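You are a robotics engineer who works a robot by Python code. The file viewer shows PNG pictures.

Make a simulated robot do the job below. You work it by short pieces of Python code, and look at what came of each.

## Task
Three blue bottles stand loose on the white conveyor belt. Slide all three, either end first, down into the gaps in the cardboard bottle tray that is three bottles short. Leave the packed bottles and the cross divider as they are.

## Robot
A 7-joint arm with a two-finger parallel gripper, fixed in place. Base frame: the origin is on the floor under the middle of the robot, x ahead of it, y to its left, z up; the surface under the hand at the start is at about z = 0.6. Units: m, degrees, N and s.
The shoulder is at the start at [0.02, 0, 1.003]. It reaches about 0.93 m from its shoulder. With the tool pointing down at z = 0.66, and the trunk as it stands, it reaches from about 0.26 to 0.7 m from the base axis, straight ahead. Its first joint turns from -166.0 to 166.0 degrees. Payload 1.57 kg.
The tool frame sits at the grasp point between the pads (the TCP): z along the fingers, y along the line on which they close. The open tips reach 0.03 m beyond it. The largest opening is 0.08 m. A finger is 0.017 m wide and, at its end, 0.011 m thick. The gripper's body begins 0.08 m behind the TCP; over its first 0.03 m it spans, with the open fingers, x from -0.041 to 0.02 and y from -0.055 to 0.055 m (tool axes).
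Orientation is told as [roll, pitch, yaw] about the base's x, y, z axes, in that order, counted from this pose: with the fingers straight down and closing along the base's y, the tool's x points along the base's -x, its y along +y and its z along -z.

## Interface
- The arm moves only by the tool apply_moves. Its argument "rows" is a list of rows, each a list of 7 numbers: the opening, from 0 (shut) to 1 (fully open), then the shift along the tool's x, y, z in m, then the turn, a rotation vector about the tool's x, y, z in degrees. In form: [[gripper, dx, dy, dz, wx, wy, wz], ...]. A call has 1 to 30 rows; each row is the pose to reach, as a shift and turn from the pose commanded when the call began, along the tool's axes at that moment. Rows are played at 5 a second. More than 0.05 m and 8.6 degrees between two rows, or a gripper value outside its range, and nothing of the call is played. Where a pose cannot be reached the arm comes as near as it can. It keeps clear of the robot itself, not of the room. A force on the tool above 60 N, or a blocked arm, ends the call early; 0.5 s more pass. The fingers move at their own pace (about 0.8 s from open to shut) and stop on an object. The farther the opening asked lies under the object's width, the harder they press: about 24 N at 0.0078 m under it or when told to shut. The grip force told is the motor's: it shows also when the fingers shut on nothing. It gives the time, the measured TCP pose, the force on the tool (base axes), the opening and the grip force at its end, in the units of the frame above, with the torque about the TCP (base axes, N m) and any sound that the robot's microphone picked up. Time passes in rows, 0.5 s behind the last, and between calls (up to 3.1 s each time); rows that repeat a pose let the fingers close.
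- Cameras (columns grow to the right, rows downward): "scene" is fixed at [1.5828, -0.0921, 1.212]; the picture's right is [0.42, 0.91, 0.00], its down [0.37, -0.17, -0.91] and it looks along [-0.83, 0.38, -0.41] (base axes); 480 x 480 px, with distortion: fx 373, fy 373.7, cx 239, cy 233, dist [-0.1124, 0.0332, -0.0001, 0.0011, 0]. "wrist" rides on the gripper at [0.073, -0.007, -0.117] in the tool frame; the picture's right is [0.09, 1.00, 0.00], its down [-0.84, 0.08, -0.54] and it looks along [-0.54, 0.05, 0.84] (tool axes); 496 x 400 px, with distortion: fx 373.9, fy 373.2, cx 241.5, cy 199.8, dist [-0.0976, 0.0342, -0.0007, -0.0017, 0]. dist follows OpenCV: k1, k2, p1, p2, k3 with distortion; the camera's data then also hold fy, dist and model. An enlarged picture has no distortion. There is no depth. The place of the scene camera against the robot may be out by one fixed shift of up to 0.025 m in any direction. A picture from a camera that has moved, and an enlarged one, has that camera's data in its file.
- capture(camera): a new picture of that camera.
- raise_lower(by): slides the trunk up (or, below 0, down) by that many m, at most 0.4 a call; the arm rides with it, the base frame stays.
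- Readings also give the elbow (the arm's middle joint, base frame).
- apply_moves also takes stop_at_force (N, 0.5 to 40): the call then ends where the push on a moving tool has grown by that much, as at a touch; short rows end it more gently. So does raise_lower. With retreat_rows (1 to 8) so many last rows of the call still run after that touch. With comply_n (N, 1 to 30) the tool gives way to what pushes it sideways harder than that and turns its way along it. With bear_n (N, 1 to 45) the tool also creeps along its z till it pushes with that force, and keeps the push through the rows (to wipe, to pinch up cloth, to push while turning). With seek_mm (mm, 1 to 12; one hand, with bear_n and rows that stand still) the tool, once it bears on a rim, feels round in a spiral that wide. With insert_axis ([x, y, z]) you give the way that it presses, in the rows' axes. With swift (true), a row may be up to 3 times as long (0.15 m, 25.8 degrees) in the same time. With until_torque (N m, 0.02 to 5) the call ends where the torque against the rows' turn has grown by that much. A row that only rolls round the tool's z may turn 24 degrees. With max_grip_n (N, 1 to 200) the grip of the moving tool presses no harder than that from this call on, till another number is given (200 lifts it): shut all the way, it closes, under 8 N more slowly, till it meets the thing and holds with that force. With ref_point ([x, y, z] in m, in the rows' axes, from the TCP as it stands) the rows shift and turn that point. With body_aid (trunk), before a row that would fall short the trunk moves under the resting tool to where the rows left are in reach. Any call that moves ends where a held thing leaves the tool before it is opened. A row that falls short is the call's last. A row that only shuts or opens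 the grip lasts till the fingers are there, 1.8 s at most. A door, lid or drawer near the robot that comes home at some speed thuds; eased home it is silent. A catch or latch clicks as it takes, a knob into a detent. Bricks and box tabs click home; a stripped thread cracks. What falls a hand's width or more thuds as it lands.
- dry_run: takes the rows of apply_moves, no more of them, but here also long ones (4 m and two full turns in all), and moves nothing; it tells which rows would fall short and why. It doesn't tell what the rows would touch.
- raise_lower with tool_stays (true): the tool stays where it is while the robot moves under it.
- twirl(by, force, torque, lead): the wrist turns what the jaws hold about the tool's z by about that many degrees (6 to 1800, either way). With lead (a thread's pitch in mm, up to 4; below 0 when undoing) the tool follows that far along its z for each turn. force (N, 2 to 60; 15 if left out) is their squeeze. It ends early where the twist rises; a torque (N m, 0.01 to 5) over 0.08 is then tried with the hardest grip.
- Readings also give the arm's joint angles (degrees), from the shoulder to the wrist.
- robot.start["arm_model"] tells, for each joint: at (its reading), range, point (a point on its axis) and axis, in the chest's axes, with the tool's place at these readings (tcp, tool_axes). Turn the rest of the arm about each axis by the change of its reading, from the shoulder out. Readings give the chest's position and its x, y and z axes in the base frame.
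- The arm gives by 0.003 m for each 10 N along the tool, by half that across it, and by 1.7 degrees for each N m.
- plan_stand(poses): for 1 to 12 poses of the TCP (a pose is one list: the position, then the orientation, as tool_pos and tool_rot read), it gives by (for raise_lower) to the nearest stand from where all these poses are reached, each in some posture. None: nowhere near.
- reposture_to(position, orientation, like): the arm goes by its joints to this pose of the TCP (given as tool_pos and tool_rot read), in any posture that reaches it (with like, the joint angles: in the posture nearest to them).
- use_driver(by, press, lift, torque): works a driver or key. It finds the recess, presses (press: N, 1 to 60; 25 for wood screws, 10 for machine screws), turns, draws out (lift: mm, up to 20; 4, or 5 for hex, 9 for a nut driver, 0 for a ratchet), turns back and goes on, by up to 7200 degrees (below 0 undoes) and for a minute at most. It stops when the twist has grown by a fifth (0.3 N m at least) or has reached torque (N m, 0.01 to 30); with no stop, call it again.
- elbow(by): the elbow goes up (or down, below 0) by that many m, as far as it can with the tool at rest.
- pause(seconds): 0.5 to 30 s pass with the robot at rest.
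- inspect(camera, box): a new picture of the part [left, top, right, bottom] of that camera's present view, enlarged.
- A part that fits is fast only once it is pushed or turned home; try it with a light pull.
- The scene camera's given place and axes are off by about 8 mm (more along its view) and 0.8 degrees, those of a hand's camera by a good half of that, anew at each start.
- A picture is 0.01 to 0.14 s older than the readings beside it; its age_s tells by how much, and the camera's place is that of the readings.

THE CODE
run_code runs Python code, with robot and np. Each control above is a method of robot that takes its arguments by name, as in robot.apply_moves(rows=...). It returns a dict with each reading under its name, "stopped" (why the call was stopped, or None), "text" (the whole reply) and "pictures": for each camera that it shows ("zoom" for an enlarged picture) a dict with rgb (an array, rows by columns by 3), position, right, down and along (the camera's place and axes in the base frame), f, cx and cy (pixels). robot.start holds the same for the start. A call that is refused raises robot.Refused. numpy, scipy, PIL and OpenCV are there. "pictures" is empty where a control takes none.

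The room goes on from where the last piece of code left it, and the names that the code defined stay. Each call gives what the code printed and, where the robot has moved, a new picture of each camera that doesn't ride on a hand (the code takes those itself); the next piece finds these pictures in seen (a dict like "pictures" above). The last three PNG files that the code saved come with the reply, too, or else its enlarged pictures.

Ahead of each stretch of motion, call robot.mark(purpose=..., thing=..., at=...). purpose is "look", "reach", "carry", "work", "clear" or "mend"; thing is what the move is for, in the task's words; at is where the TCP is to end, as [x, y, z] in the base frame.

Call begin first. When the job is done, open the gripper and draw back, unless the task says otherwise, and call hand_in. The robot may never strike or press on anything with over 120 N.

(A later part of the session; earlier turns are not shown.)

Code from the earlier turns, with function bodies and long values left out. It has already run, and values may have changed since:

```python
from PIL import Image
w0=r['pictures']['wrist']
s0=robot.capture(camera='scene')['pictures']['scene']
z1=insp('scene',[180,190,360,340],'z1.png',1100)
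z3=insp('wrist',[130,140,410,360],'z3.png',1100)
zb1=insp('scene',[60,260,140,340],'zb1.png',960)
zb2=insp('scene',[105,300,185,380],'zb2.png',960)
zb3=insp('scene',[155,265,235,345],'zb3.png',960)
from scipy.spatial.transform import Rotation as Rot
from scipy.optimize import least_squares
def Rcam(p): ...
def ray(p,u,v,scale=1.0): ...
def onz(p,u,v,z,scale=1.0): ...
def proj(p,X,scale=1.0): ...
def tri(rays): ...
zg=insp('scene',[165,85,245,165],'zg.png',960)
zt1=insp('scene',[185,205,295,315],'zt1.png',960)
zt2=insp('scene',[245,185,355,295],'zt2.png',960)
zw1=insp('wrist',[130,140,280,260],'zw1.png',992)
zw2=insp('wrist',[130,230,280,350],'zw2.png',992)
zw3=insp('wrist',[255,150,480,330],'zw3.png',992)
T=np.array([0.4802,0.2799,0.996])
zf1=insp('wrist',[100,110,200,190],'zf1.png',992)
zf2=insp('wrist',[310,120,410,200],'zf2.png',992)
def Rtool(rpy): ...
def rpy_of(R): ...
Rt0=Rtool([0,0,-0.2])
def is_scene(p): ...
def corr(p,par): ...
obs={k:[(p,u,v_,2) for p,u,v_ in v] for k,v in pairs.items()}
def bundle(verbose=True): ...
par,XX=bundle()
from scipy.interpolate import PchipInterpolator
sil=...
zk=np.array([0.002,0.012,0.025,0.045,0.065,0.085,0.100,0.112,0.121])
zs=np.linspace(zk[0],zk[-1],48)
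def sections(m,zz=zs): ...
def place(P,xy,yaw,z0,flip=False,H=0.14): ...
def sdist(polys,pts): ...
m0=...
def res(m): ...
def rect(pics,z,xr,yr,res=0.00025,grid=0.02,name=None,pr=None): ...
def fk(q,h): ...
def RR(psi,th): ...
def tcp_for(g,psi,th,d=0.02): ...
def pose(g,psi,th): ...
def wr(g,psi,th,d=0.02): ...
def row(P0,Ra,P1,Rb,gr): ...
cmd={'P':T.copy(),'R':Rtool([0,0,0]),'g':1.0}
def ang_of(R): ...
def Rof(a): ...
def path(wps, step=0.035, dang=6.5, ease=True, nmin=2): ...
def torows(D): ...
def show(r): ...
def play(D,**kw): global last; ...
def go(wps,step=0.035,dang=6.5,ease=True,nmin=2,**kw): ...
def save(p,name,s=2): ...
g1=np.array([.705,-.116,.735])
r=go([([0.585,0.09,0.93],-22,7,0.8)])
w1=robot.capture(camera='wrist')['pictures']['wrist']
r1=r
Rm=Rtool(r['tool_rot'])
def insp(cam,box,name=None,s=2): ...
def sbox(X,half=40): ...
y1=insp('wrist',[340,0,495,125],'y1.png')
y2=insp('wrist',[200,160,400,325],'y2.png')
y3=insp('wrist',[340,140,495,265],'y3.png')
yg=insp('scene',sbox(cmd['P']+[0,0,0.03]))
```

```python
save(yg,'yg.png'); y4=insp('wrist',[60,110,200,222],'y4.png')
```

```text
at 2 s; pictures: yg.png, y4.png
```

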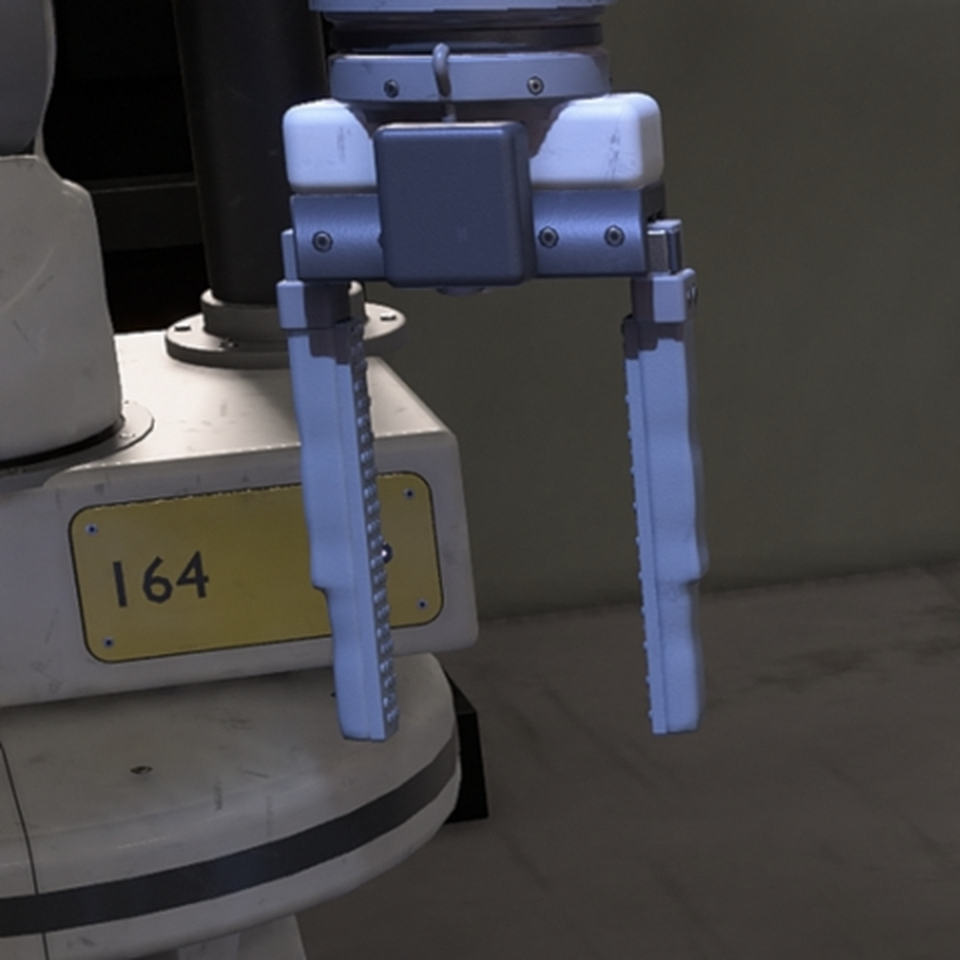

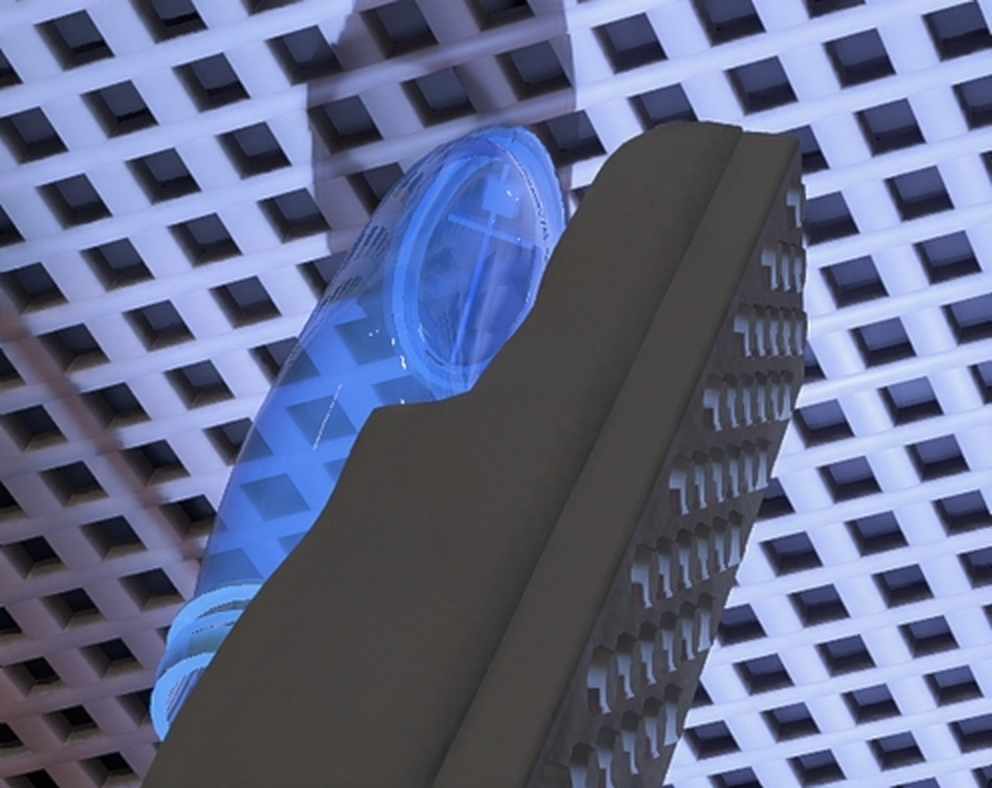

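```python
Rc_t=Rcam(w1)@Rm; pc_t=Rm.T@(w1['position']-r1['tool_pos'])
stops=[dict(P=np.array([0.4798,0.2797,0.9959]),R=Rtool([0,0,-0.05]),w=0.08)]
def newstop(r=None):
    r=r or last
    P=(np.array(r['tool_pos'])*2+cmd['P'])/3; R=Rot.from_matrix([Rtool(r['tool_rot']),cmd['R']]).mean([2,1]).as_matrix()
    stops.append(dict(P=P,R=R,w=r['width'])); return len(stops)-1
newstop(r1)
for p in (w0,z3,zw1,zw2,zw3,zf1,zf2,zg): p['stop']=0
for p in (w1,y1,y2,y3,y4,yg): p['stop']=1
def spose(i,par):
    e=par[14+6*i:20+6*i]
    if len(e)<6: e=np.zeros(6)
    return stops[i]['P']+e[:3],Rot.from_rotvec(e[3:]).as_matrix()@stops[i]['R']
def corr(p,par):
    q=dict(p)
    if is_scene(p):
        q['position']=p['position']+par[0:3]; R=Rot.from_rotvec(par[3:6]).as_matrix()@Rcam(p)
    else:
        P,Rt=spose(p['stop'],par)
        q['position']=P+Rt@(pc_t+par[6:9]); R=Rot.from_rotvec(par[9:12]).as_matrix()@Rc_t@Rt.T
    q['right'],q['down'],q['along']=R; return q
def insp(cam,box,name=None,s=2):
    p=robot.inspect(camera=cam,box=[int(b) for b in box])['pictures']['zoom']; p['stop']=len(stops)-1
    if name: save(p,name,s)
    return p
def cap(cam,name=None):
    p=robot.capture(camera=cam)['pictures'][cam]; p['stop']=len(stops)-1
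    if name: save(p,name)
    return p
tipobs=[(zf1,(1,-1),520,168),(zf1,(-1,-1),536,515),(zf2,(1,1),353,237),(zf2,(-1,1),270,565),
 (zg,(-1,-1),353,838),(zg,(-1,1),635,808),(zg,(1,1),615,800),(yg,(-1,-1),386,741),(yg,(-1,1),653,733),(y4,(1,-1),800,134)]
obs['a1'].append((y1,855,461,2)); obs['b1'].append((y3,817,282,2))
obs['C0']=[(y1,220,168,2),(zt1,46,252,2)]
obs['T0']=[(y1,84,490,2),(zt1,123,462,2)]
obs['N3']=[(y2,567,451,2),(zb3,410,193,2)]; obs['N2']=[(y2,159.5,718,2),(zb2,431,165,2)]
obs['X3']=[(y2,528,132,2),(zb3,485,736,2)]; obs['X2']=[(y2,187,368,2),(zb2,542,700,2)]; obs['X1']=[(y4,490,232,2),(zb1,521,663,2)]
planes=[['P1','P2','P3','P4'],['a1','a2','a3','b1','b2','b3'],['s1','s2'],['N2','N3'],['X1','X2','X3']]
def bundle(verbose=True):
    names=list(obs); npar=14+6*len(stops); p0=np.r_[par,np.zeros(npar-len(par))]
    X0=np.array([tri([ray(corr(p,p0),u,v,s) for p,u,v,s in obs[k]])[0] for k in names])
    def res(x):
        pr=x[:npar]; X=dict(zip(names,x[npar:].reshape(-1,3))); r=[]; cache={}
        def C(p):
            if id(p) not in cache: cache[id(p)]=corr(p,pr)
            return cache[id(p)]
        for k in names:
            for p,u,v,s in obs[k]: r+=list((proj(C(p),X[k],s)[0]-[u,v])/(p['f']*s)/(0.0006 if is_scene(p) else 0.0012))
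        for p,(sx,sy),u,v in tipobs:
            Tt,Rt=spose(p['stop'],pr)
            Xt=Tt+Rt@np.array([sx*0.0085,sy*(stops[p['stop']]['w']/2+pr[12]),0.03+pr[13]])
            r+=list((proj(C(p),Xt,2)[0]-[u,v])/(p['f']*2)/(0.0006 if is_scene(p) else 0.003))
        for pl in planes:
            z=np.array([X[k][2] for k in pl]); r+=list((z-z.mean())/0.0005)
        r+=list(pr[0:3]/0.014)+list(pr[3:6]/0.01)+list(pr[6:9]/0.0035)+list(pr[9:12]/0.006)+[pr[12]/0.001,pr[13]/0.001]
        r+=list((pr[14:].reshape(-1,6)/np.array([.0005]*3+[.0022]*3)).ravel())
        return np.array(r)
    s=least_squares(res,np.r_[p0,X0.ravel()],x_scale=0.01,max_nfev=6)
    sd=np.sqrt(np.diag(np.linalg.inv(s.jac.T@s.jac))); X=dict(zip(names,s.x[npar:].reshape(-1,3)))
    if verbose:
        print('cost',s.cost,len(s.fun)-len(s.x),'max',abs(s.fun).max(),'\npar',s.x[:14],'\nsd',sd[:14],'\n',s.x[14:npar].reshape(-1,6))
        for i,k in enumerate(names): print(k,X[k],sd[npar+3*i:npar+3+3*i])
    return s.x[:npar],X
par,XX=bundle()
print('N1',onz(corr(zb1,par),395,186,XX['N2'][2],2))
```

```text
cost 157.73619092227042 61 max 12.965750549841502 
par [ 0.0346 -0.0088  0.0082  0.0039  0.0151 -0.006  -0.0039 -0.0017  0.0012
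 -0.0004  0.0038 -0.0007  0.001  -0.0002] 
sd [0.0048 0.0035 0.0038 0.0029 0.0032 0.0024 0.0005 0.0006 0.0013 0.0031
 0.0029 0.0028 0.0003 0.001 ] 
 [[ 0.0002 -0.0001 -0.     -0.0014 -0.0011  0.0018]
 [-0.0002  0.0001  0.      0.0019  0.0006 -0.0019]]
P1 [0.8484 0.1865 0.7469] [0.0017 0.0014 0.0016]
P2 [0.7789 0.1861 0.7468] [0.0015 0.0012 0.0015]
P3 [0.8475 0.3868 0.7468] [0.0018 0.0017 0.0016]
P4 [0.6039 0.3856 0.7468] [0.0011 0.0012 0.0015]
a1 [0.6625 0.2631 0.7417] [0.001  0.001  0.0015]
a2 [0.6646 0.3077 0.7412] [0.0012 0.0011 0.0015]
a3 [0.665  0.3534 0.7413] [0.0012 0.0012 0.0015]
b1 [0.7836 0.2661 0.7413] [0.0014 0.0012 0.0015]
b2 [0.7833 0.3113 0.7411] [0.0015 0.0014 0.0015]
b3 [0.7832 0.3574 0.7411] [0.0015 0.0015 0.0015]
s1 [0.4943 0.2064 0.7156] [0.0009 0.0008 0.0017]
s2 [0.4951 0.2926 0.7157] [0.001  0.0009 0.0017]
Q0 [0.5975 0.1782 0.5995] [0.0012 0.001  0.0021]
C0 [0.598  0.1814 0.7489] [0.0008 0.0007 0.0016]
T0 [0.6606 0.1747 0.6917] [0.0011 0.0009 0.0017]
N3 [0.848  0.0981 0.7387] [0.0017 0.0012 0.0016]
N2 [ 0.9323 -0.0379  0.7386] [0.0023 0.0015 0.0017]
X3 [0.8541 0.1042 0.6009] [0.0019 0.0014 0.0021]
X2 [ 0.9259 -0.0312  0.6007] [0.0023 0.0016 0.0021]
X1 [ 0.7085 -0.1169  0.6006] [0.0017 0.0016 0.0021]
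N1 [ 0.7145 -0.1235  0.7386]
at 2 s; pictures: none, as the robot has not moved
```

```python
obs['T0']=[(y1,84,490,2),(zt1,133,622,2)]; obs['T1']=[(y1,166,635,2),(zt1,123,462,2)]
par,XX=bundle()
print('N1',onz(corr(zb1,par),395,186,XX['N2'][2],2))
def yaw2(p,e1,e2,z):
    c=corr(p,par); a=onz(c,*e1,z,2);b=onz(c,*e2,z,2); return np.degrees(np.arctan2(*(b-a)[[1,0]]))
zx=XX['X1'][2]
print(yaw2(zb1,(432,745),(558,631),zx),yaw2(y4,(455,360),(507,168),zx),yaw2(zb2,(437,816),(590,648),zx),yaw2(zb3,(350,702),(552,752),zx),yaw2(y2,(452,92),(567,153),zx))
```

```text
cost 9.649403952162821 62 max 2.050526466181055 
par [ 0.0287 -0.0112  0.0061  0.0027  0.0112 -0.0043 -0.0041 -0.0019  0.0023
  0.0015  0.0035  0.0004  0.0008 -0.0002] 
sd [0.0048 0.0035 0.0038 0.0029 0.0032 0.0024 0.0005 0.0006 0.0013 0.0031
 0.0029 0.0027 0.0003 0.001 ] 
 [[ 0.0001 -0.     -0.0001 -0.0004 -0.0005 -0.0002]
 [-0.0002  0.0001  0.      0.0003  0.0003  0.0004]]
P1 [0.8472 0.1866 0.748 ] [0.0017 0.0014 0.0015]
P2 [0.7779 0.1864 0.7478] [0.0015 0.0012 0.0015]
P3 [0.8463 0.3862 0.7481] [0.0017 0.0017 0.0016]
P4 [0.6038 0.3853 0.7479] [0.0011 0.0012 0.0015]
a1 [0.6622 0.2622 0.7423] [0.001  0.001  0.0015]
a2 [0.6642 0.3076 0.7423] [0.0011 0.0011 0.0015]
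a3 [0.6646 0.3532 0.7423] [0.0012 0.0012 0.0015]
b1 [0.7826 0.2655 0.7422] [0.0014 0.0012 0.0015]
b2 [0.7823 0.311  0.7422] [0.0015 0.0014 0.0015]
b3 [0.7823 0.357  0.7423] [0.0015 0.0015 0.0015]
s1 [0.4945 0.207  0.7169] [0.0009 0.0008 0.0017]
s2 [0.4954 0.2928 0.7169] [0.001  0.0009 0.0017]
Q0 [0.5974 0.1791 0.6013] [0.0012 0.001  0.0021]
C0 [0.5981 0.1805 0.7495] [0.0008 0.0007 0.0016]
T0 [0.6813 0.1786 0.6435] [0.0012 0.001  0.0019]
N3 [0.8471 0.0983 0.7399] [0.0017 0.0012 0.0016]
N2 [ 0.9316 -0.0371  0.74  ] [0.0023 0.0015 0.0017]
X3 [0.8533 0.1044 0.6032] [0.0019 0.0013 0.0021]
X2 [ 0.9252 -0.0302  0.6031] [0.0023 0.0016 0.0021]
X1 [ 0.709  -0.1153  0.6031] [0.0017 0.0015 0.0021]
T1 [0.6811 0.1784 0.7059] [0.0011 0.0009 0.0017]
N1 [ 0.7155 -0.1215  0.74  ]
136.85110600575345 139.97572403211544 132.18487719862313 45.0932698116631 41.79206555488795
at 2 s; pictures: none, as the robot has not moved
```

```python
g1=np.array([.7155,-.1215,.734])
robot.mark(purpose='reach',thing='nearest loose blue bottle',at=list(map(float,tcp_for(g1,-46,15,0.024))))
r=go([(tcp_for(g1,-46,15,0.024+0.05),-46,15,0.7)]); newstop()
w2=cap('wrist','w2.png')
x1=insp('wrist',[130,0,370,192],'x1.png')
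xg=insp('scene',sbox(cmd['P']+[0,0,-0.03]),'xg.png')
```

```text
{'t': 4.9, 'stopped': None, 'tool_pos': [0.7017, -0.1067, 0.8042], 'tool_rot': [0.1, -14.7, -46.2], 'force': [-0.5, -0.3, -0.4], 'torque': [0.04, 0.03, 0.0], 'width': 0.0569, 'grasp_force': 0.0, 'joint angles': [-2.8, 61.4, -18.6, 57.9, 8.5, 50.9, 36.7], 'elbow': [0.3543, 0.0039, 1.1472], 'chest position': [0.0002, -0.0001, 1.0025]} []
cmd [ 0.7022 -0.1077  0.8055] [  0. -15. -46.]
at 5 s; pictures: scene, w2.png, x1.png, xg.png
```

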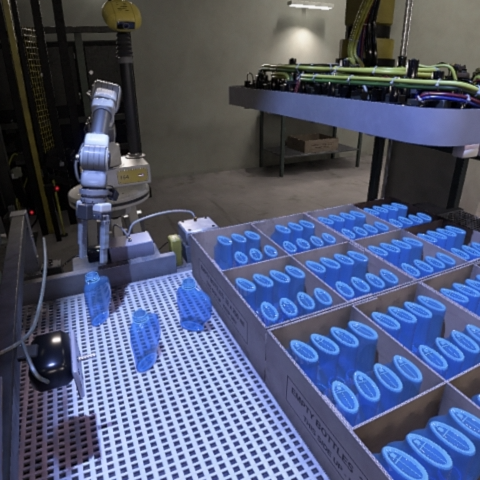

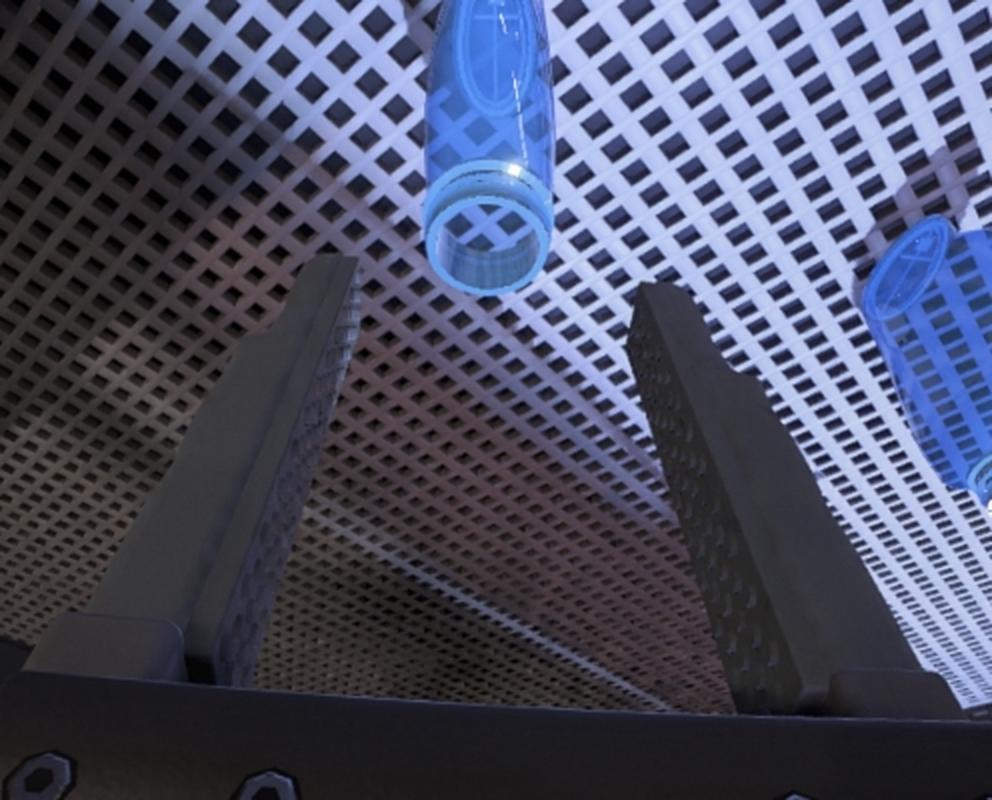

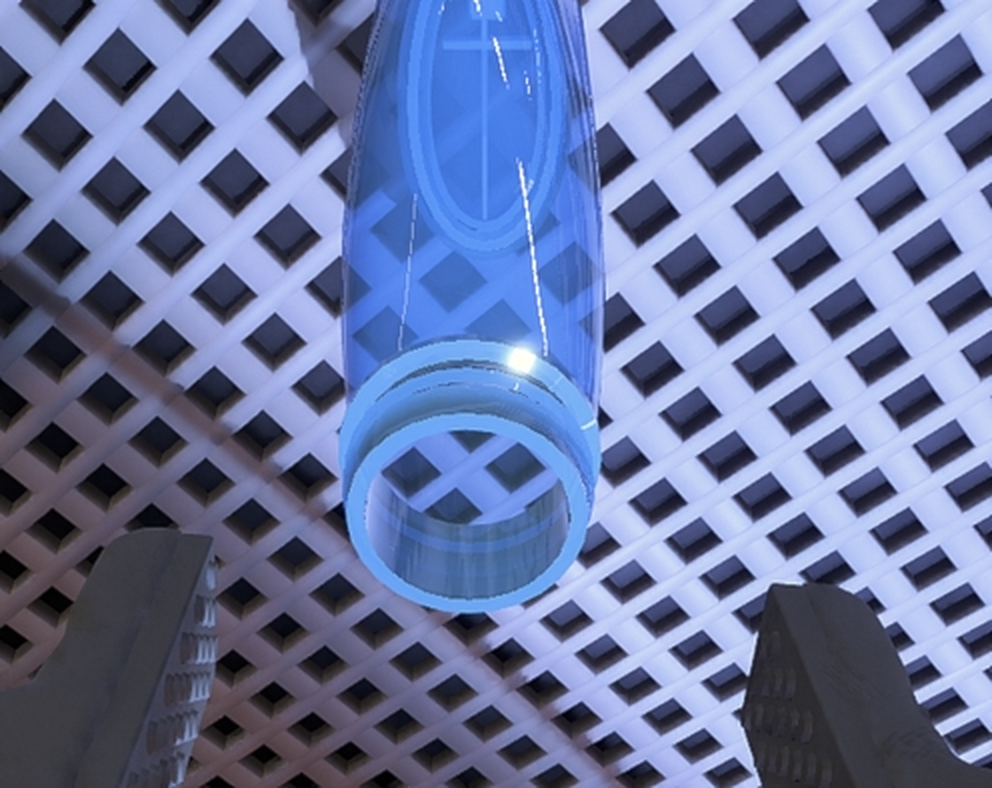

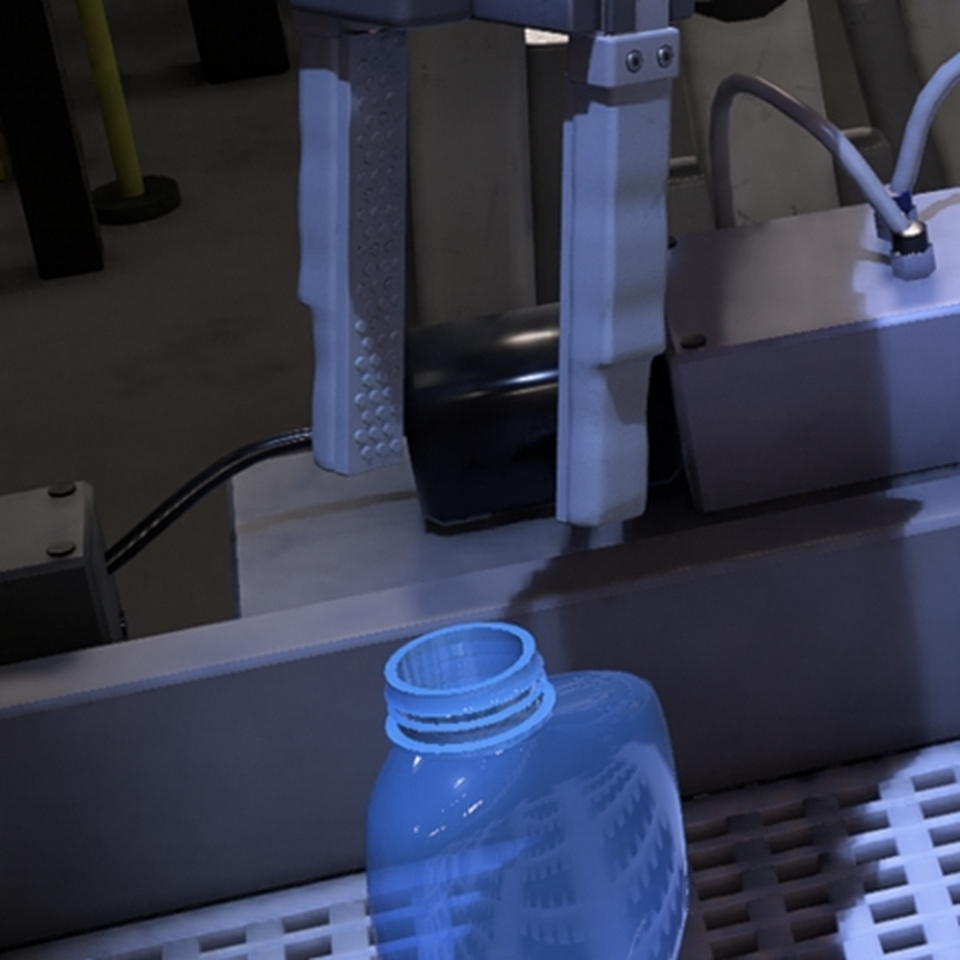

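```python
def circ(p,pts,z):
    c=corr(p,par); Q=np.array([onz(c,u,v,z,2)[:2] for u,v in pts])
    s=least_squares(lambda x:np.linalg.norm(Q-x[:2],axis=1)-x[2],np.r_[Q.mean(0),0.015])
    uv=proj(c,np.r_[s.x[:2],z],2)[0]; print('circle',s.x,np.round(s.fun,4),uv); return uv
uv=circ(x1,[(470,412),(347,513),(467,612),(588,513)],0.74)
obs['N1']=[(x1,*uv,2),(zb1,395,186,2)]; obs['X1'].append((x1,485,45,2)); obs['X2'].append((w2,912,257,2))
planes[3].append('N1')
tipobs+=[(xg,(-1,-1),347,474),(xg,(1,-1),403,460),(xg,(-1,1),557,519),(x1,(1,-1),213,536),(x1,(1,1),770,585)]
par,XX=bundle()
zx=XX['X1'][2]
print(yaw2(zb1,(432,745),(558,631),zx),yaw2(y4,(455,360),(507,168),zx),yaw2(x1,(484,218),(485,20),zx))
```

```text
circle [ 0.7137 -0.1221  0.0157] [ 0. -0.  0. -0.] [467.2842 518.0451]
cost 11.211423619633456 78 max 2.2389908317632226 
par [ 0.0313 -0.0137  0.0065  0.0025  0.0099 -0.0051 -0.0041 -0.0018  0.0018
  0.0001  0.0041 -0.0006  0.0009 -0.0002] 
sd [0.0024 0.0028 0.0031 0.0025 0.0026 0.0017 0.0004 0.0004 0.0011 0.0025
 0.0022 0.0023 0.0002 0.001 ] 
 [[ 0.0001  0.0001 -0.     -0.0001 -0.0005 -0.0002]
 [-0.0003 -0.0002 -0.0001 -0.0002  0.001  -0.0004]
 [ 0.0001  0.0001  0.0001  0.0002 -0.0007  0.0005]]
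P1 [0.8476 0.1862 0.7471] [0.0012 0.0011 0.0013]
P2 [0.7782 0.1861 0.7469] [0.0011 0.0009 0.0013]
P3 [0.847  0.3863 0.7471] [0.0013 0.0013 0.0013]
P4 [0.604  0.3858 0.7471] [0.001  0.0009 0.0013]
a1 [0.6623 0.2623 0.7415] [0.0008 0.0007 0.0012]
a2 [0.6644 0.3078 0.7414] [0.001  0.0008 0.0013]
a3 [0.6649 0.3535 0.7415] [0.001  0.0009 0.0013]
b1 [0.783  0.2654 0.7412] [0.0009 0.0009 0.0013]
b2 [0.7828 0.3111 0.7413] [0.0011 0.0011 0.0013]
b3 [0.7829 0.3571 0.7414] [0.0012 0.0011 0.0013]
s1 [0.4942 0.2071 0.7161] [0.0008 0.0007 0.0014]
s2 [0.4952 0.2931 0.7161] [0.0009 0.0008 0.0014]
Q0 [0.5972 0.179  0.6   ] [0.001  0.0008 0.0016]
C0 [0.5978 0.1805 0.7488] [0.0007 0.0006 0.0013]
T0 [0.6811 0.1785 0.6423] [0.0009 0.0008 0.0015]
N3 [0.8473 0.0976 0.7388] [0.001  0.0008 0.0012]
N2 [ 0.9317 -0.0384  0.7388] [0.0012 0.0009 0.0012]
X3 [0.8534 0.1037 0.6016] [0.0011 0.0009 0.0014]
X2 [ 0.9252 -0.0315  0.6014] [0.0011 0.0009 0.0014]
X1 [ 0.7082 -0.1165  0.6015] [0.0008 0.0007 0.0014]
T1 [0.681  0.1782 0.7049] [0.0008 0.0007 0.0013]
N1 [ 0.7145 -0.1226  0.7387] [0.0006 0.0006 0.0012]
136.77473874515383 139.87662014337232 139.29204564123478
at 5 s; pictures: none, as the robot has not moved
```

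```python
g1=np.array([.7148,-.1231,.7335])
P=tcp_for(g1,-46,15,0.024)
robot.mark(purpose='reach',thing='nearest loose blue bottle',at=list(map(float,P)))
D=path([(P,-46,15,0.56)],step=0.02)
D=np.vstack([D,np.r_[D[-1][:6],0.25]])
r=play(D,max_grip_n=16); newstop()
v1=insp('wrist',[130,0,390,210],'v1.png')
vg=insp('scene',sbox(cmd['P']+[0,0,-0.06]),'vg.png')
```

```text
{'t': 7.3, 'stopped': None, 'tool_pos': [0.7111, -0.119, 0.7571], 'tool_rot': [0.1, -14.7, -46.2], 'force': [0.8, 0.0, -0.1], 'torque': [0.02, -0.01, 0.01], 'width': 0.0298, 'grasp_force': 13.0, 'joint angles': [-1.0, 67.7, -17.9, 53.5, 8.9, 48.8, 36.5], 'elbow': [0.3661, -0.0032, 1.1111], 'chest position': [0.0002, -0.0001, 1.0025]} []
cmd [ 0.7105 -0.1186  0.7567] [  0. -15. -46.]
at 7 s; pictures: scene, v1.png, vg.png
```

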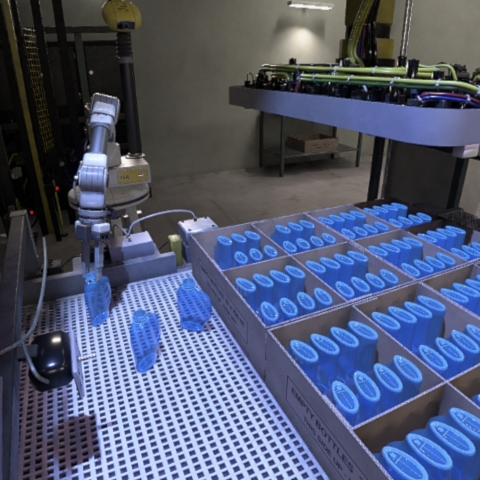

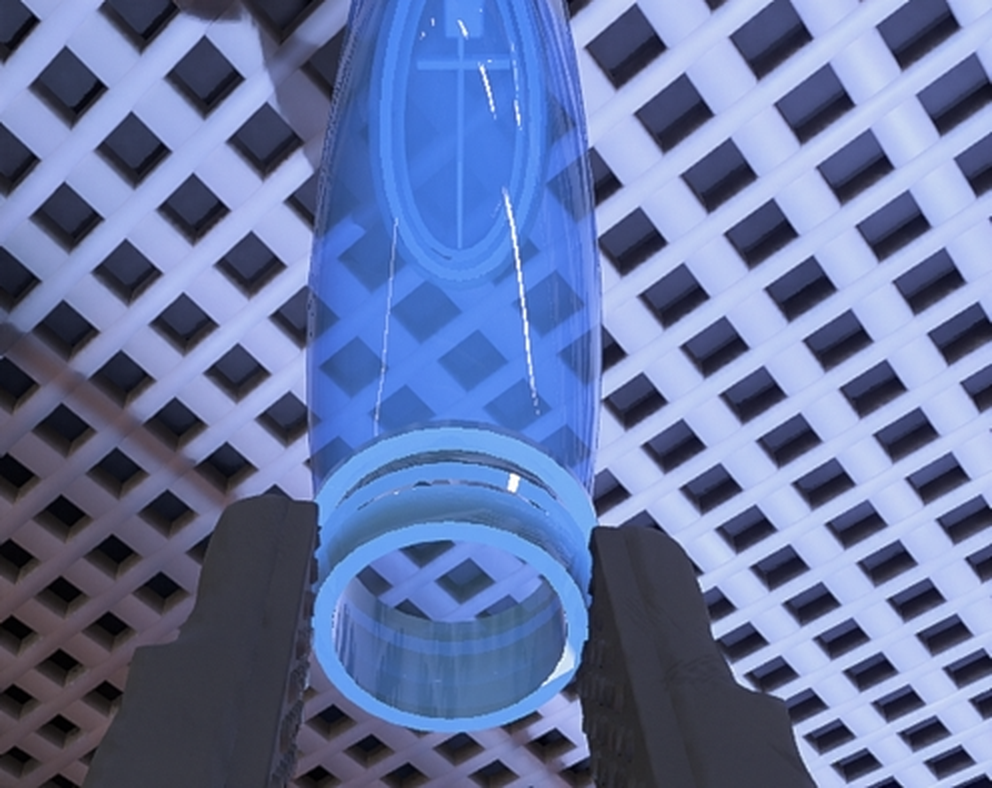

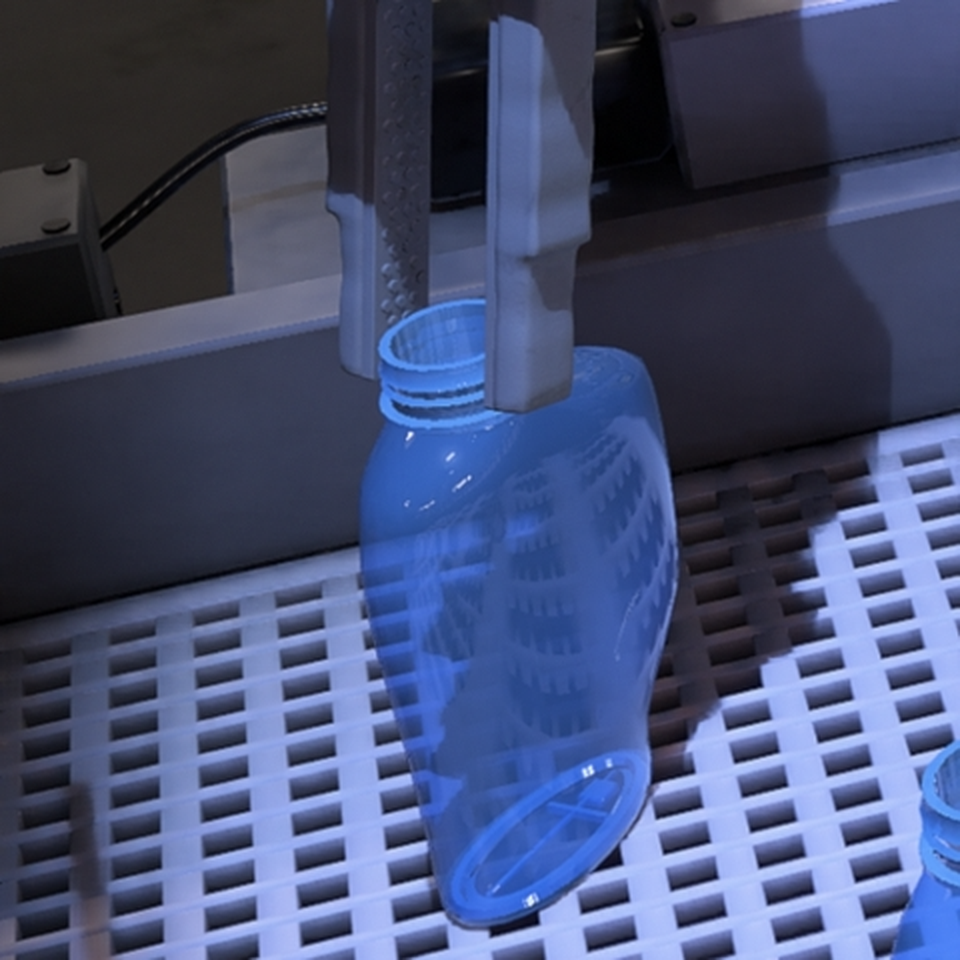

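```python
Z0=0.599
B={'B1':(XX['N1'][:2],139.3),'B2':(XX['N2'][:2],134.0),'B3':(XX['N3'][:2],43.0)}
B['B1w']=B['B1'];B['B1v']=B['B1'];B['B1y']=B['B1'];B['B2y']=B['B2'];B['B3y']=B['B3']
sil['B1w']=(x1,[(378,2),(361,80),(348,160),(342,240),(342,320),(346,390),(581,2),(593,80),(601,160),(606,240),(605,320),(600,400)])
sil['B1v']=(v1,[(351,2),(329,100),(314,200),(306,300),(306,400),(312,470),(568,2),(587,100),(598,200),(603,300),(602,400),(596,480)])
sil['B1y']=(y4,[(500,126),(450,140),(400,180),(350,250),(300,332),(250,430),(218,510),(198,580),(545,145),(563,190)])
sil['B2y']=(y2,[(248,364),(268,392),(273,450),(272,530),(258,580),(235,630),(93,660),(91,600),(99,520),(108,450)])
sil['B3y']=(y2,[(415,170),(420,250),(435,320),(458,375),(480,402),(650,436),(690,431)])
cs={k:corr(v[0],par) for k,v in sil.items()}
def res(m):
    S=sections(m); r=[]
    for k,(p,pts) in sil.items():
        uv=proj(cs[k],place(S,*B[k],Z0).reshape(-1,3),2).reshape(len(zs),-1,2)
        r+=list(sdist(uv,np.array(pts,float))/2)
    r+=list((m[:-1]-m0[:-1])/0.008)+[(m[-1]-2.1)/0.3]
    r+=list(np.diff(m[18:26],2)/0.0015)+list(np.diff(m[0:7],2)/0.002)
    return np.array(r)
s=least_squares(res,m0,x_scale=np.r_[np.ones(27)*0.002,0.1],max_nfev=15); mB=s.x
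print(s.cost);print(zk);print(mB[:9]);print(mB[9:18]);print(mB[18:27],mB[27])
rect([w0,zw3,zw1,zw2],0.7425,(0.58,0.87),(0.16,0.46),res=0.00025,name='r1.png')
rect([s0,z1,zt1,zt2],0.7425,(0.58,0.87),(0.16,0.62),res=0.00033,name='r2.png');
cw=corr(zw1,par);cw2=corr(zw2,par);cw3=corr(zw3,par);cy=corr(y1,par)
print('wall in',onz(cw,119,280,0.749,2),onz(cw,147,780,0.749,2),onz(cy,238,188,0.749,2),onz(cy,271,785,0.749,2),'near',onz(cw,500,156,0.749,2),onz(cy,700,52,0.749,2))
print('tab in',onz(cw2,190,296,0.747,2),onz(cw2,201,515,0.747,2),'div',onz(cw3,318,124,0.747,2),onz(cw3,250,400,0.747,2),onz(cw3,172,712,0.747,2))
```

```text
84.97040772600958
[0.002 0.012 0.025 0.045 0.065 0.085 0.1   0.112 0.121]
[0.0348 0.0351 0.036  0.0371 0.0387 0.0393 0.0377 0.0334 0.0234]
[0.0325 0.0339 0.0406 0.0561 0.0595 0.0602 0.0581 0.0418 0.0209]
[0.0173 0.0165 0.0168 0.0177 0.0175 0.0179 0.0183 0.0181 0.0166] 2.015026918092205
wall in [0.6307 0.1825 0.749 ] [0.7458 0.1825 0.749 ] [0.6008 0.1825 0.749 ] [0.6858 0.1822 0.749 ] near [0.6007 0.2471 0.749 ] [0.601  0.2356 0.749 ]
tab in [0.7778 0.1879 0.747 ] [0.8459 0.188  0.747 ] div [0.607  0.3876 0.747 ] [0.7024 0.388  0.747 ] [0.8436 0.3883 0.747 ]
at 7 s; pictures: r1.png, r2.png
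```

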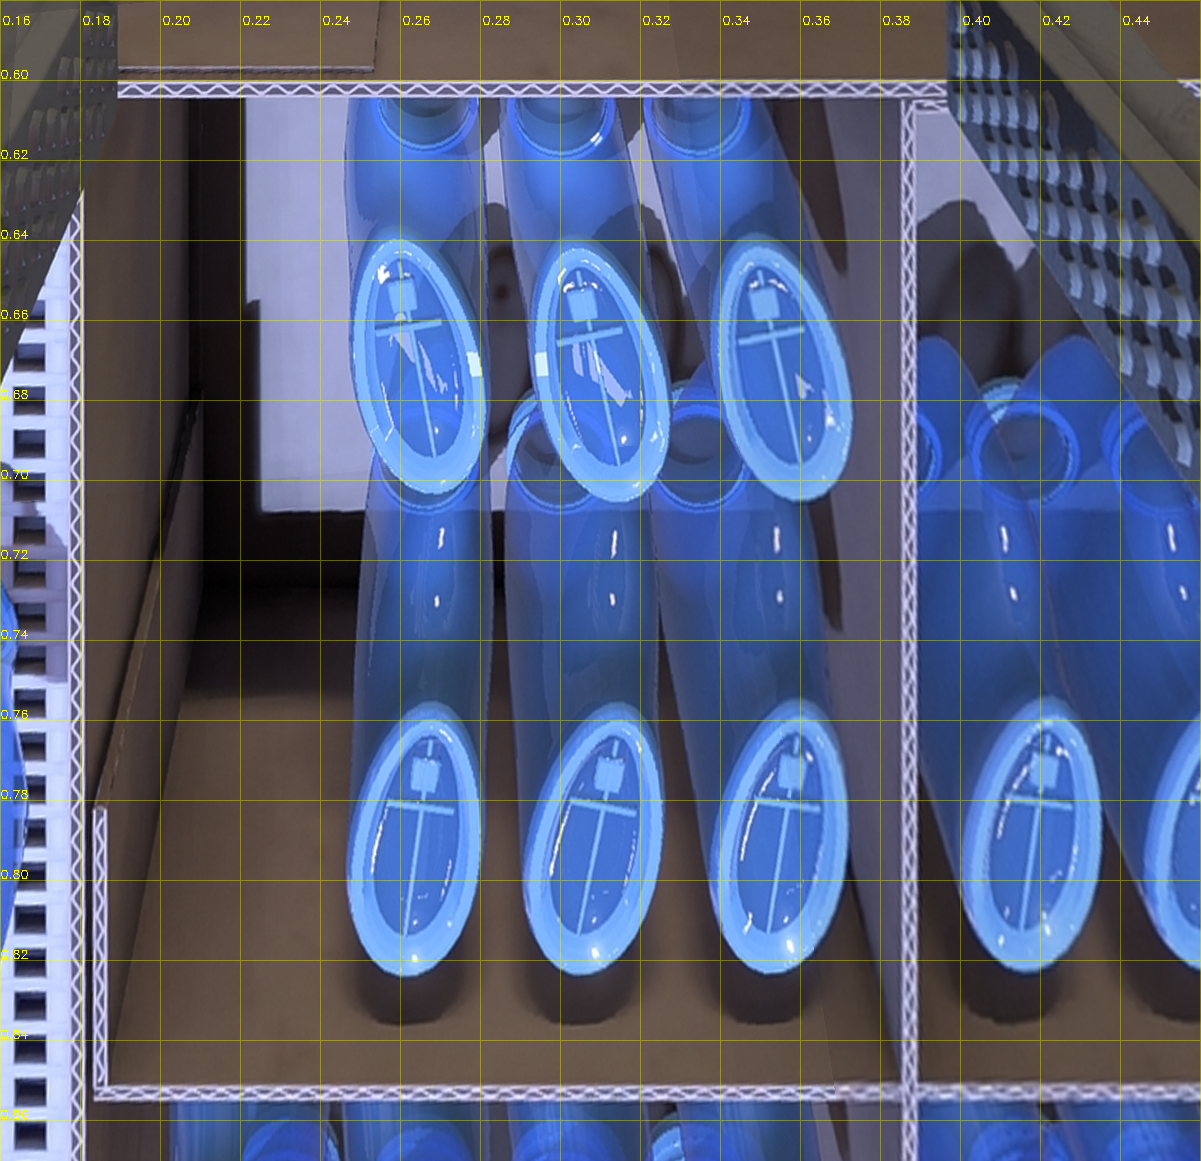

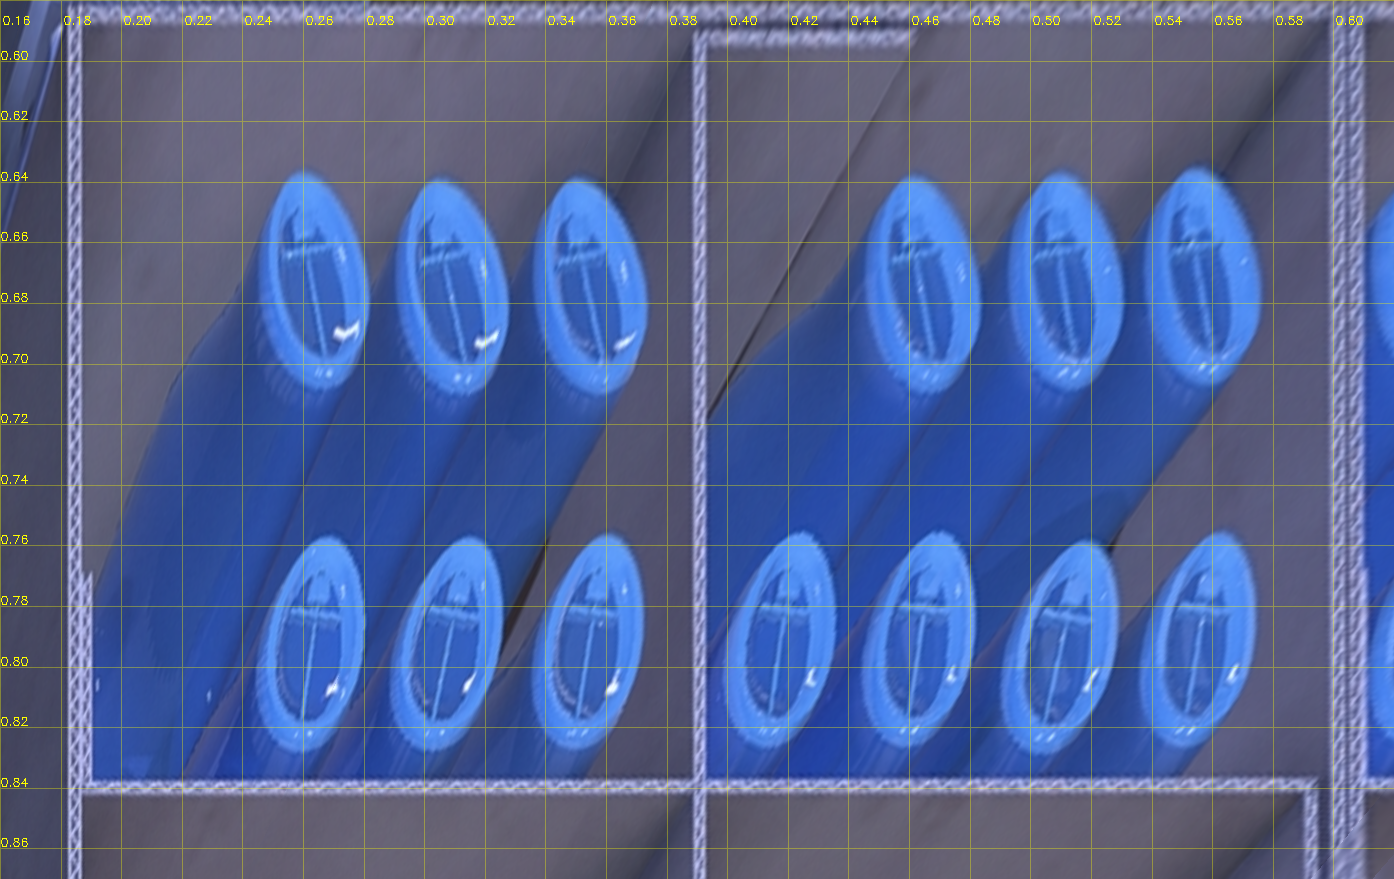

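```python
Pg=cmd['P'].copy()
Pa=tcp_for([0.672,0.215,0.7335+0.004],0,15,0.024)
robot.mark(purpose='carry',thing='first blue bottle to the near corner gap of the tray',at=list(map(float,Pa)))
D=path([(Pg+[-0.002,0.004,0.05],-45,15,0.25),([0.69,0.0,0.905],-27,15,0.25),([0.676,0.12,0.94],-9,15,0.25),([Pa[0],Pa[1],0.928],0,15,0.25)])
print(robot.dry_run(rows=torows(D))['text'],len(D))
r=play(D); newstop()
w3=cap('wrist','w3.png')
u1=insp('wrist',[130,0,390,210],'u1.png')
ug=insp('scene',sbox(cmd['P']+[0,0,-0.12],50),'ug.png')
```

```text
every row is in reach 15
t: 9.1
tool_pos: [0.6942, -0.0336, 0.887]
tool_rot: [0.1, -14.8, -32.2]
force: [0.3, -0.1, 1.0]
torque: [-0.01, 0.02, -0.05]
width: 0.0202
grasp_force: 0.0
joint angles: [-7.5, 51.1, -15.4, 62.8, 5.4, 54.2, 28.5]
elbow: [0.3209, 0.0314, 1.2035]
joints allow a turn about the tool's z of: [160.0, -230.0]
trunk travel left (down, up): [-0.183, 0.297]
chest position: [0.0002, -0.0001, 1.0025]
chest axes: [[1.0, 0.0, 0.0], [0.0, 1.0, 0.0], [0.0, 0.0, 1.0]]
stopped in row 7: the held thing left the tool; the commanded pose is now the measured one
{'t': 9.1, 'stopped': 'stopped in row 7: the held thing left the tool; the commanded pose is now the measured one', 'tool_pos': [0.6942, -0.0336, 0.887], 'tool_rot': [0.1, -14.8, -32.2], 'force': [0.3, -0.1, 1.0], 'torque': [-0.01, 0.02, -0.05], 'width': 0.0202, 'grasp_force': 0.0, 'joint angles': [-7.5, 51.1, -15.4, 62.8, 5.4, 54.2, 28.5], 'elbow': [0.3209, 0.0314, 1.2035], 'chest position': [0.0002, -0.0001, 1.0025]} []
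cmd [ 0.6942 -0.0336  0.887 ] [  0.1 -14.8 -32.2]
at 9 s; pictures: scene, w3.png, u1.png, ug.png
```

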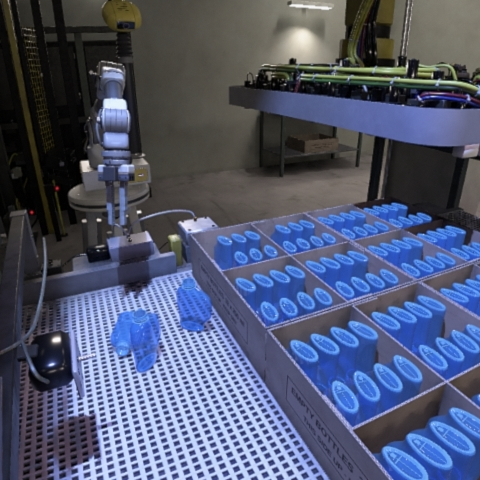

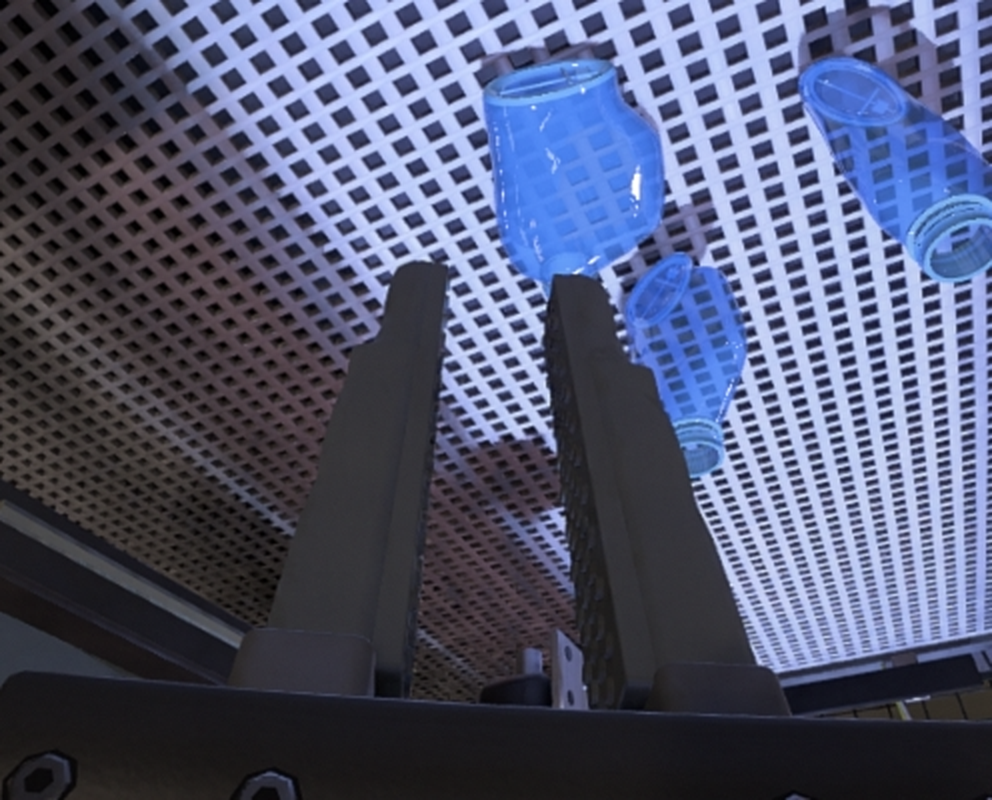

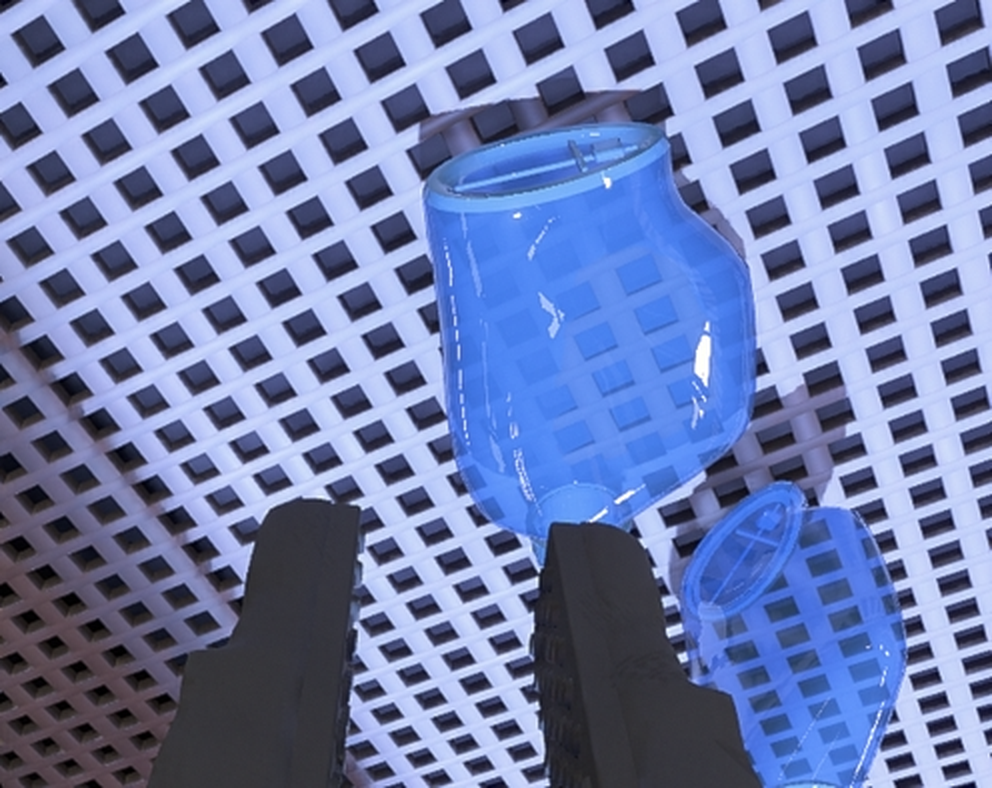

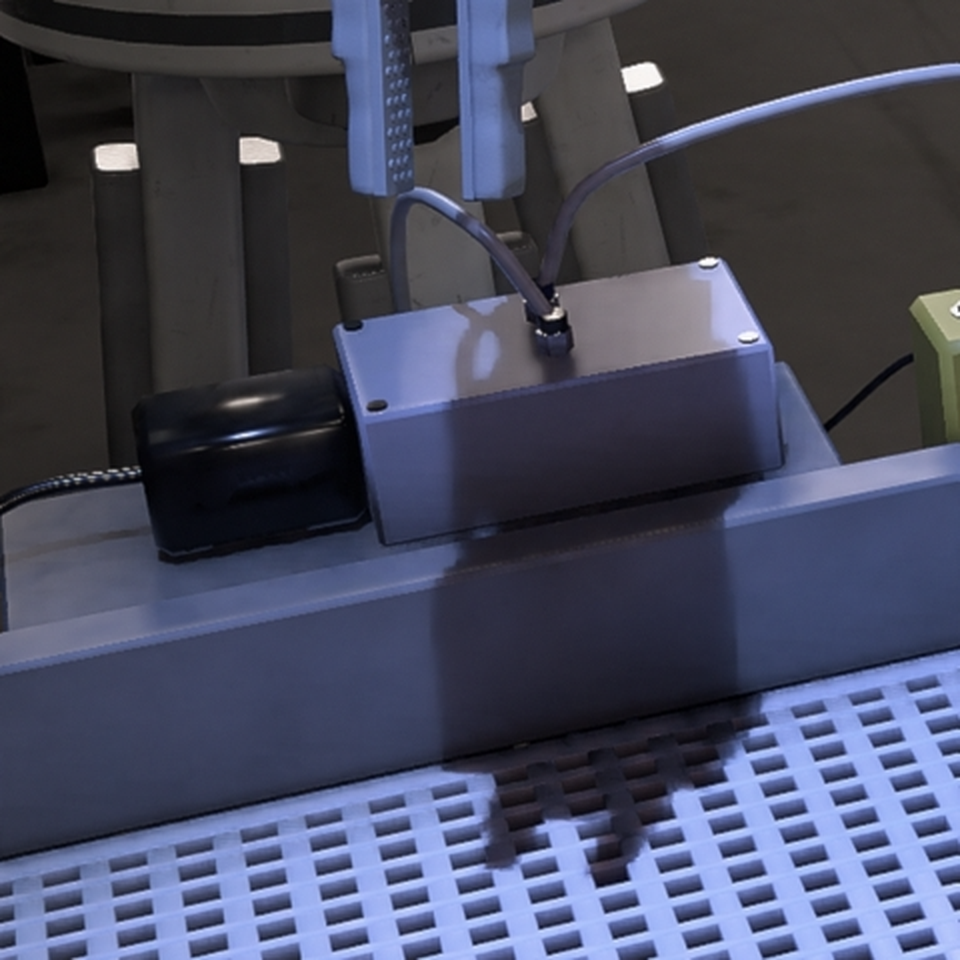

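```python
uv=circ(v1,[(452,521),(313,625),(450,732),(589,628)],XX['N1'][2]); print(XX['N1'])
print(onz(corr(v1,par),461,64,XX['X1'][2],2),XX['X1'])
print(proj(corr(vg,par),np.array([XX['N1'],XX['X1']]),2))
Pq,Rq=spose(3,par); print('neck top in tool',Rq.T@(XX['N1']-Pq),Rq.T@(XX['N1']-[0,0,0.011]-Pq))
print(np.round(D[:8],4))
l1=insp('wrist',[205,10,385,155],'l1.png')
l2=insp('scene',[95,295,175,375],'l2.png')
l3=insp('scene',[155,265,235,345],'l3.png')
```

```text
circle [ 0.7156 -0.1235  0.0157] [ 0.0003 -0.0003  0.0002 -0.0003] [450.6037 634.8448]
[ 0.7145 -0.1226  0.7387]
[ 0.7083 -0.1171  0.6015] [ 0.7082 -0.1165  0.6015]
[[452.4788 335.1616]
 [576.5148 811.7866]]
neck top in tool [-0.0003  0.      0.0189] [0.0025 0.     0.0296]
[[  0.7102  -0.1184   0.7677 -45.9431  15.       0.       0.25  ]
 [  0.7094  -0.1168   0.7897 -45.5388  15.       0.       0.25  ]
 [  0.7071  -0.1097   0.8218 -44.0683  15.       0.       0.25  ]
 [  0.7035  -0.0899   0.8479 -40.8433  15.       0.       0.25  ]
 [  0.6994  -0.0645   0.8687 -36.8941  15.       0.       0.25  ]
 [  0.6952  -0.0368   0.8863 -32.6313  15.       0.       0.25  ]
 [  0.6911  -0.0076   0.9014 -28.1712  15.       0.       0.25  ]
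 [  0.6871   0.0224   0.9149 -23.4565  15.       0.       0.25  ]]
at 9 s; pictures: l1.png, l2.png, l3.png
```

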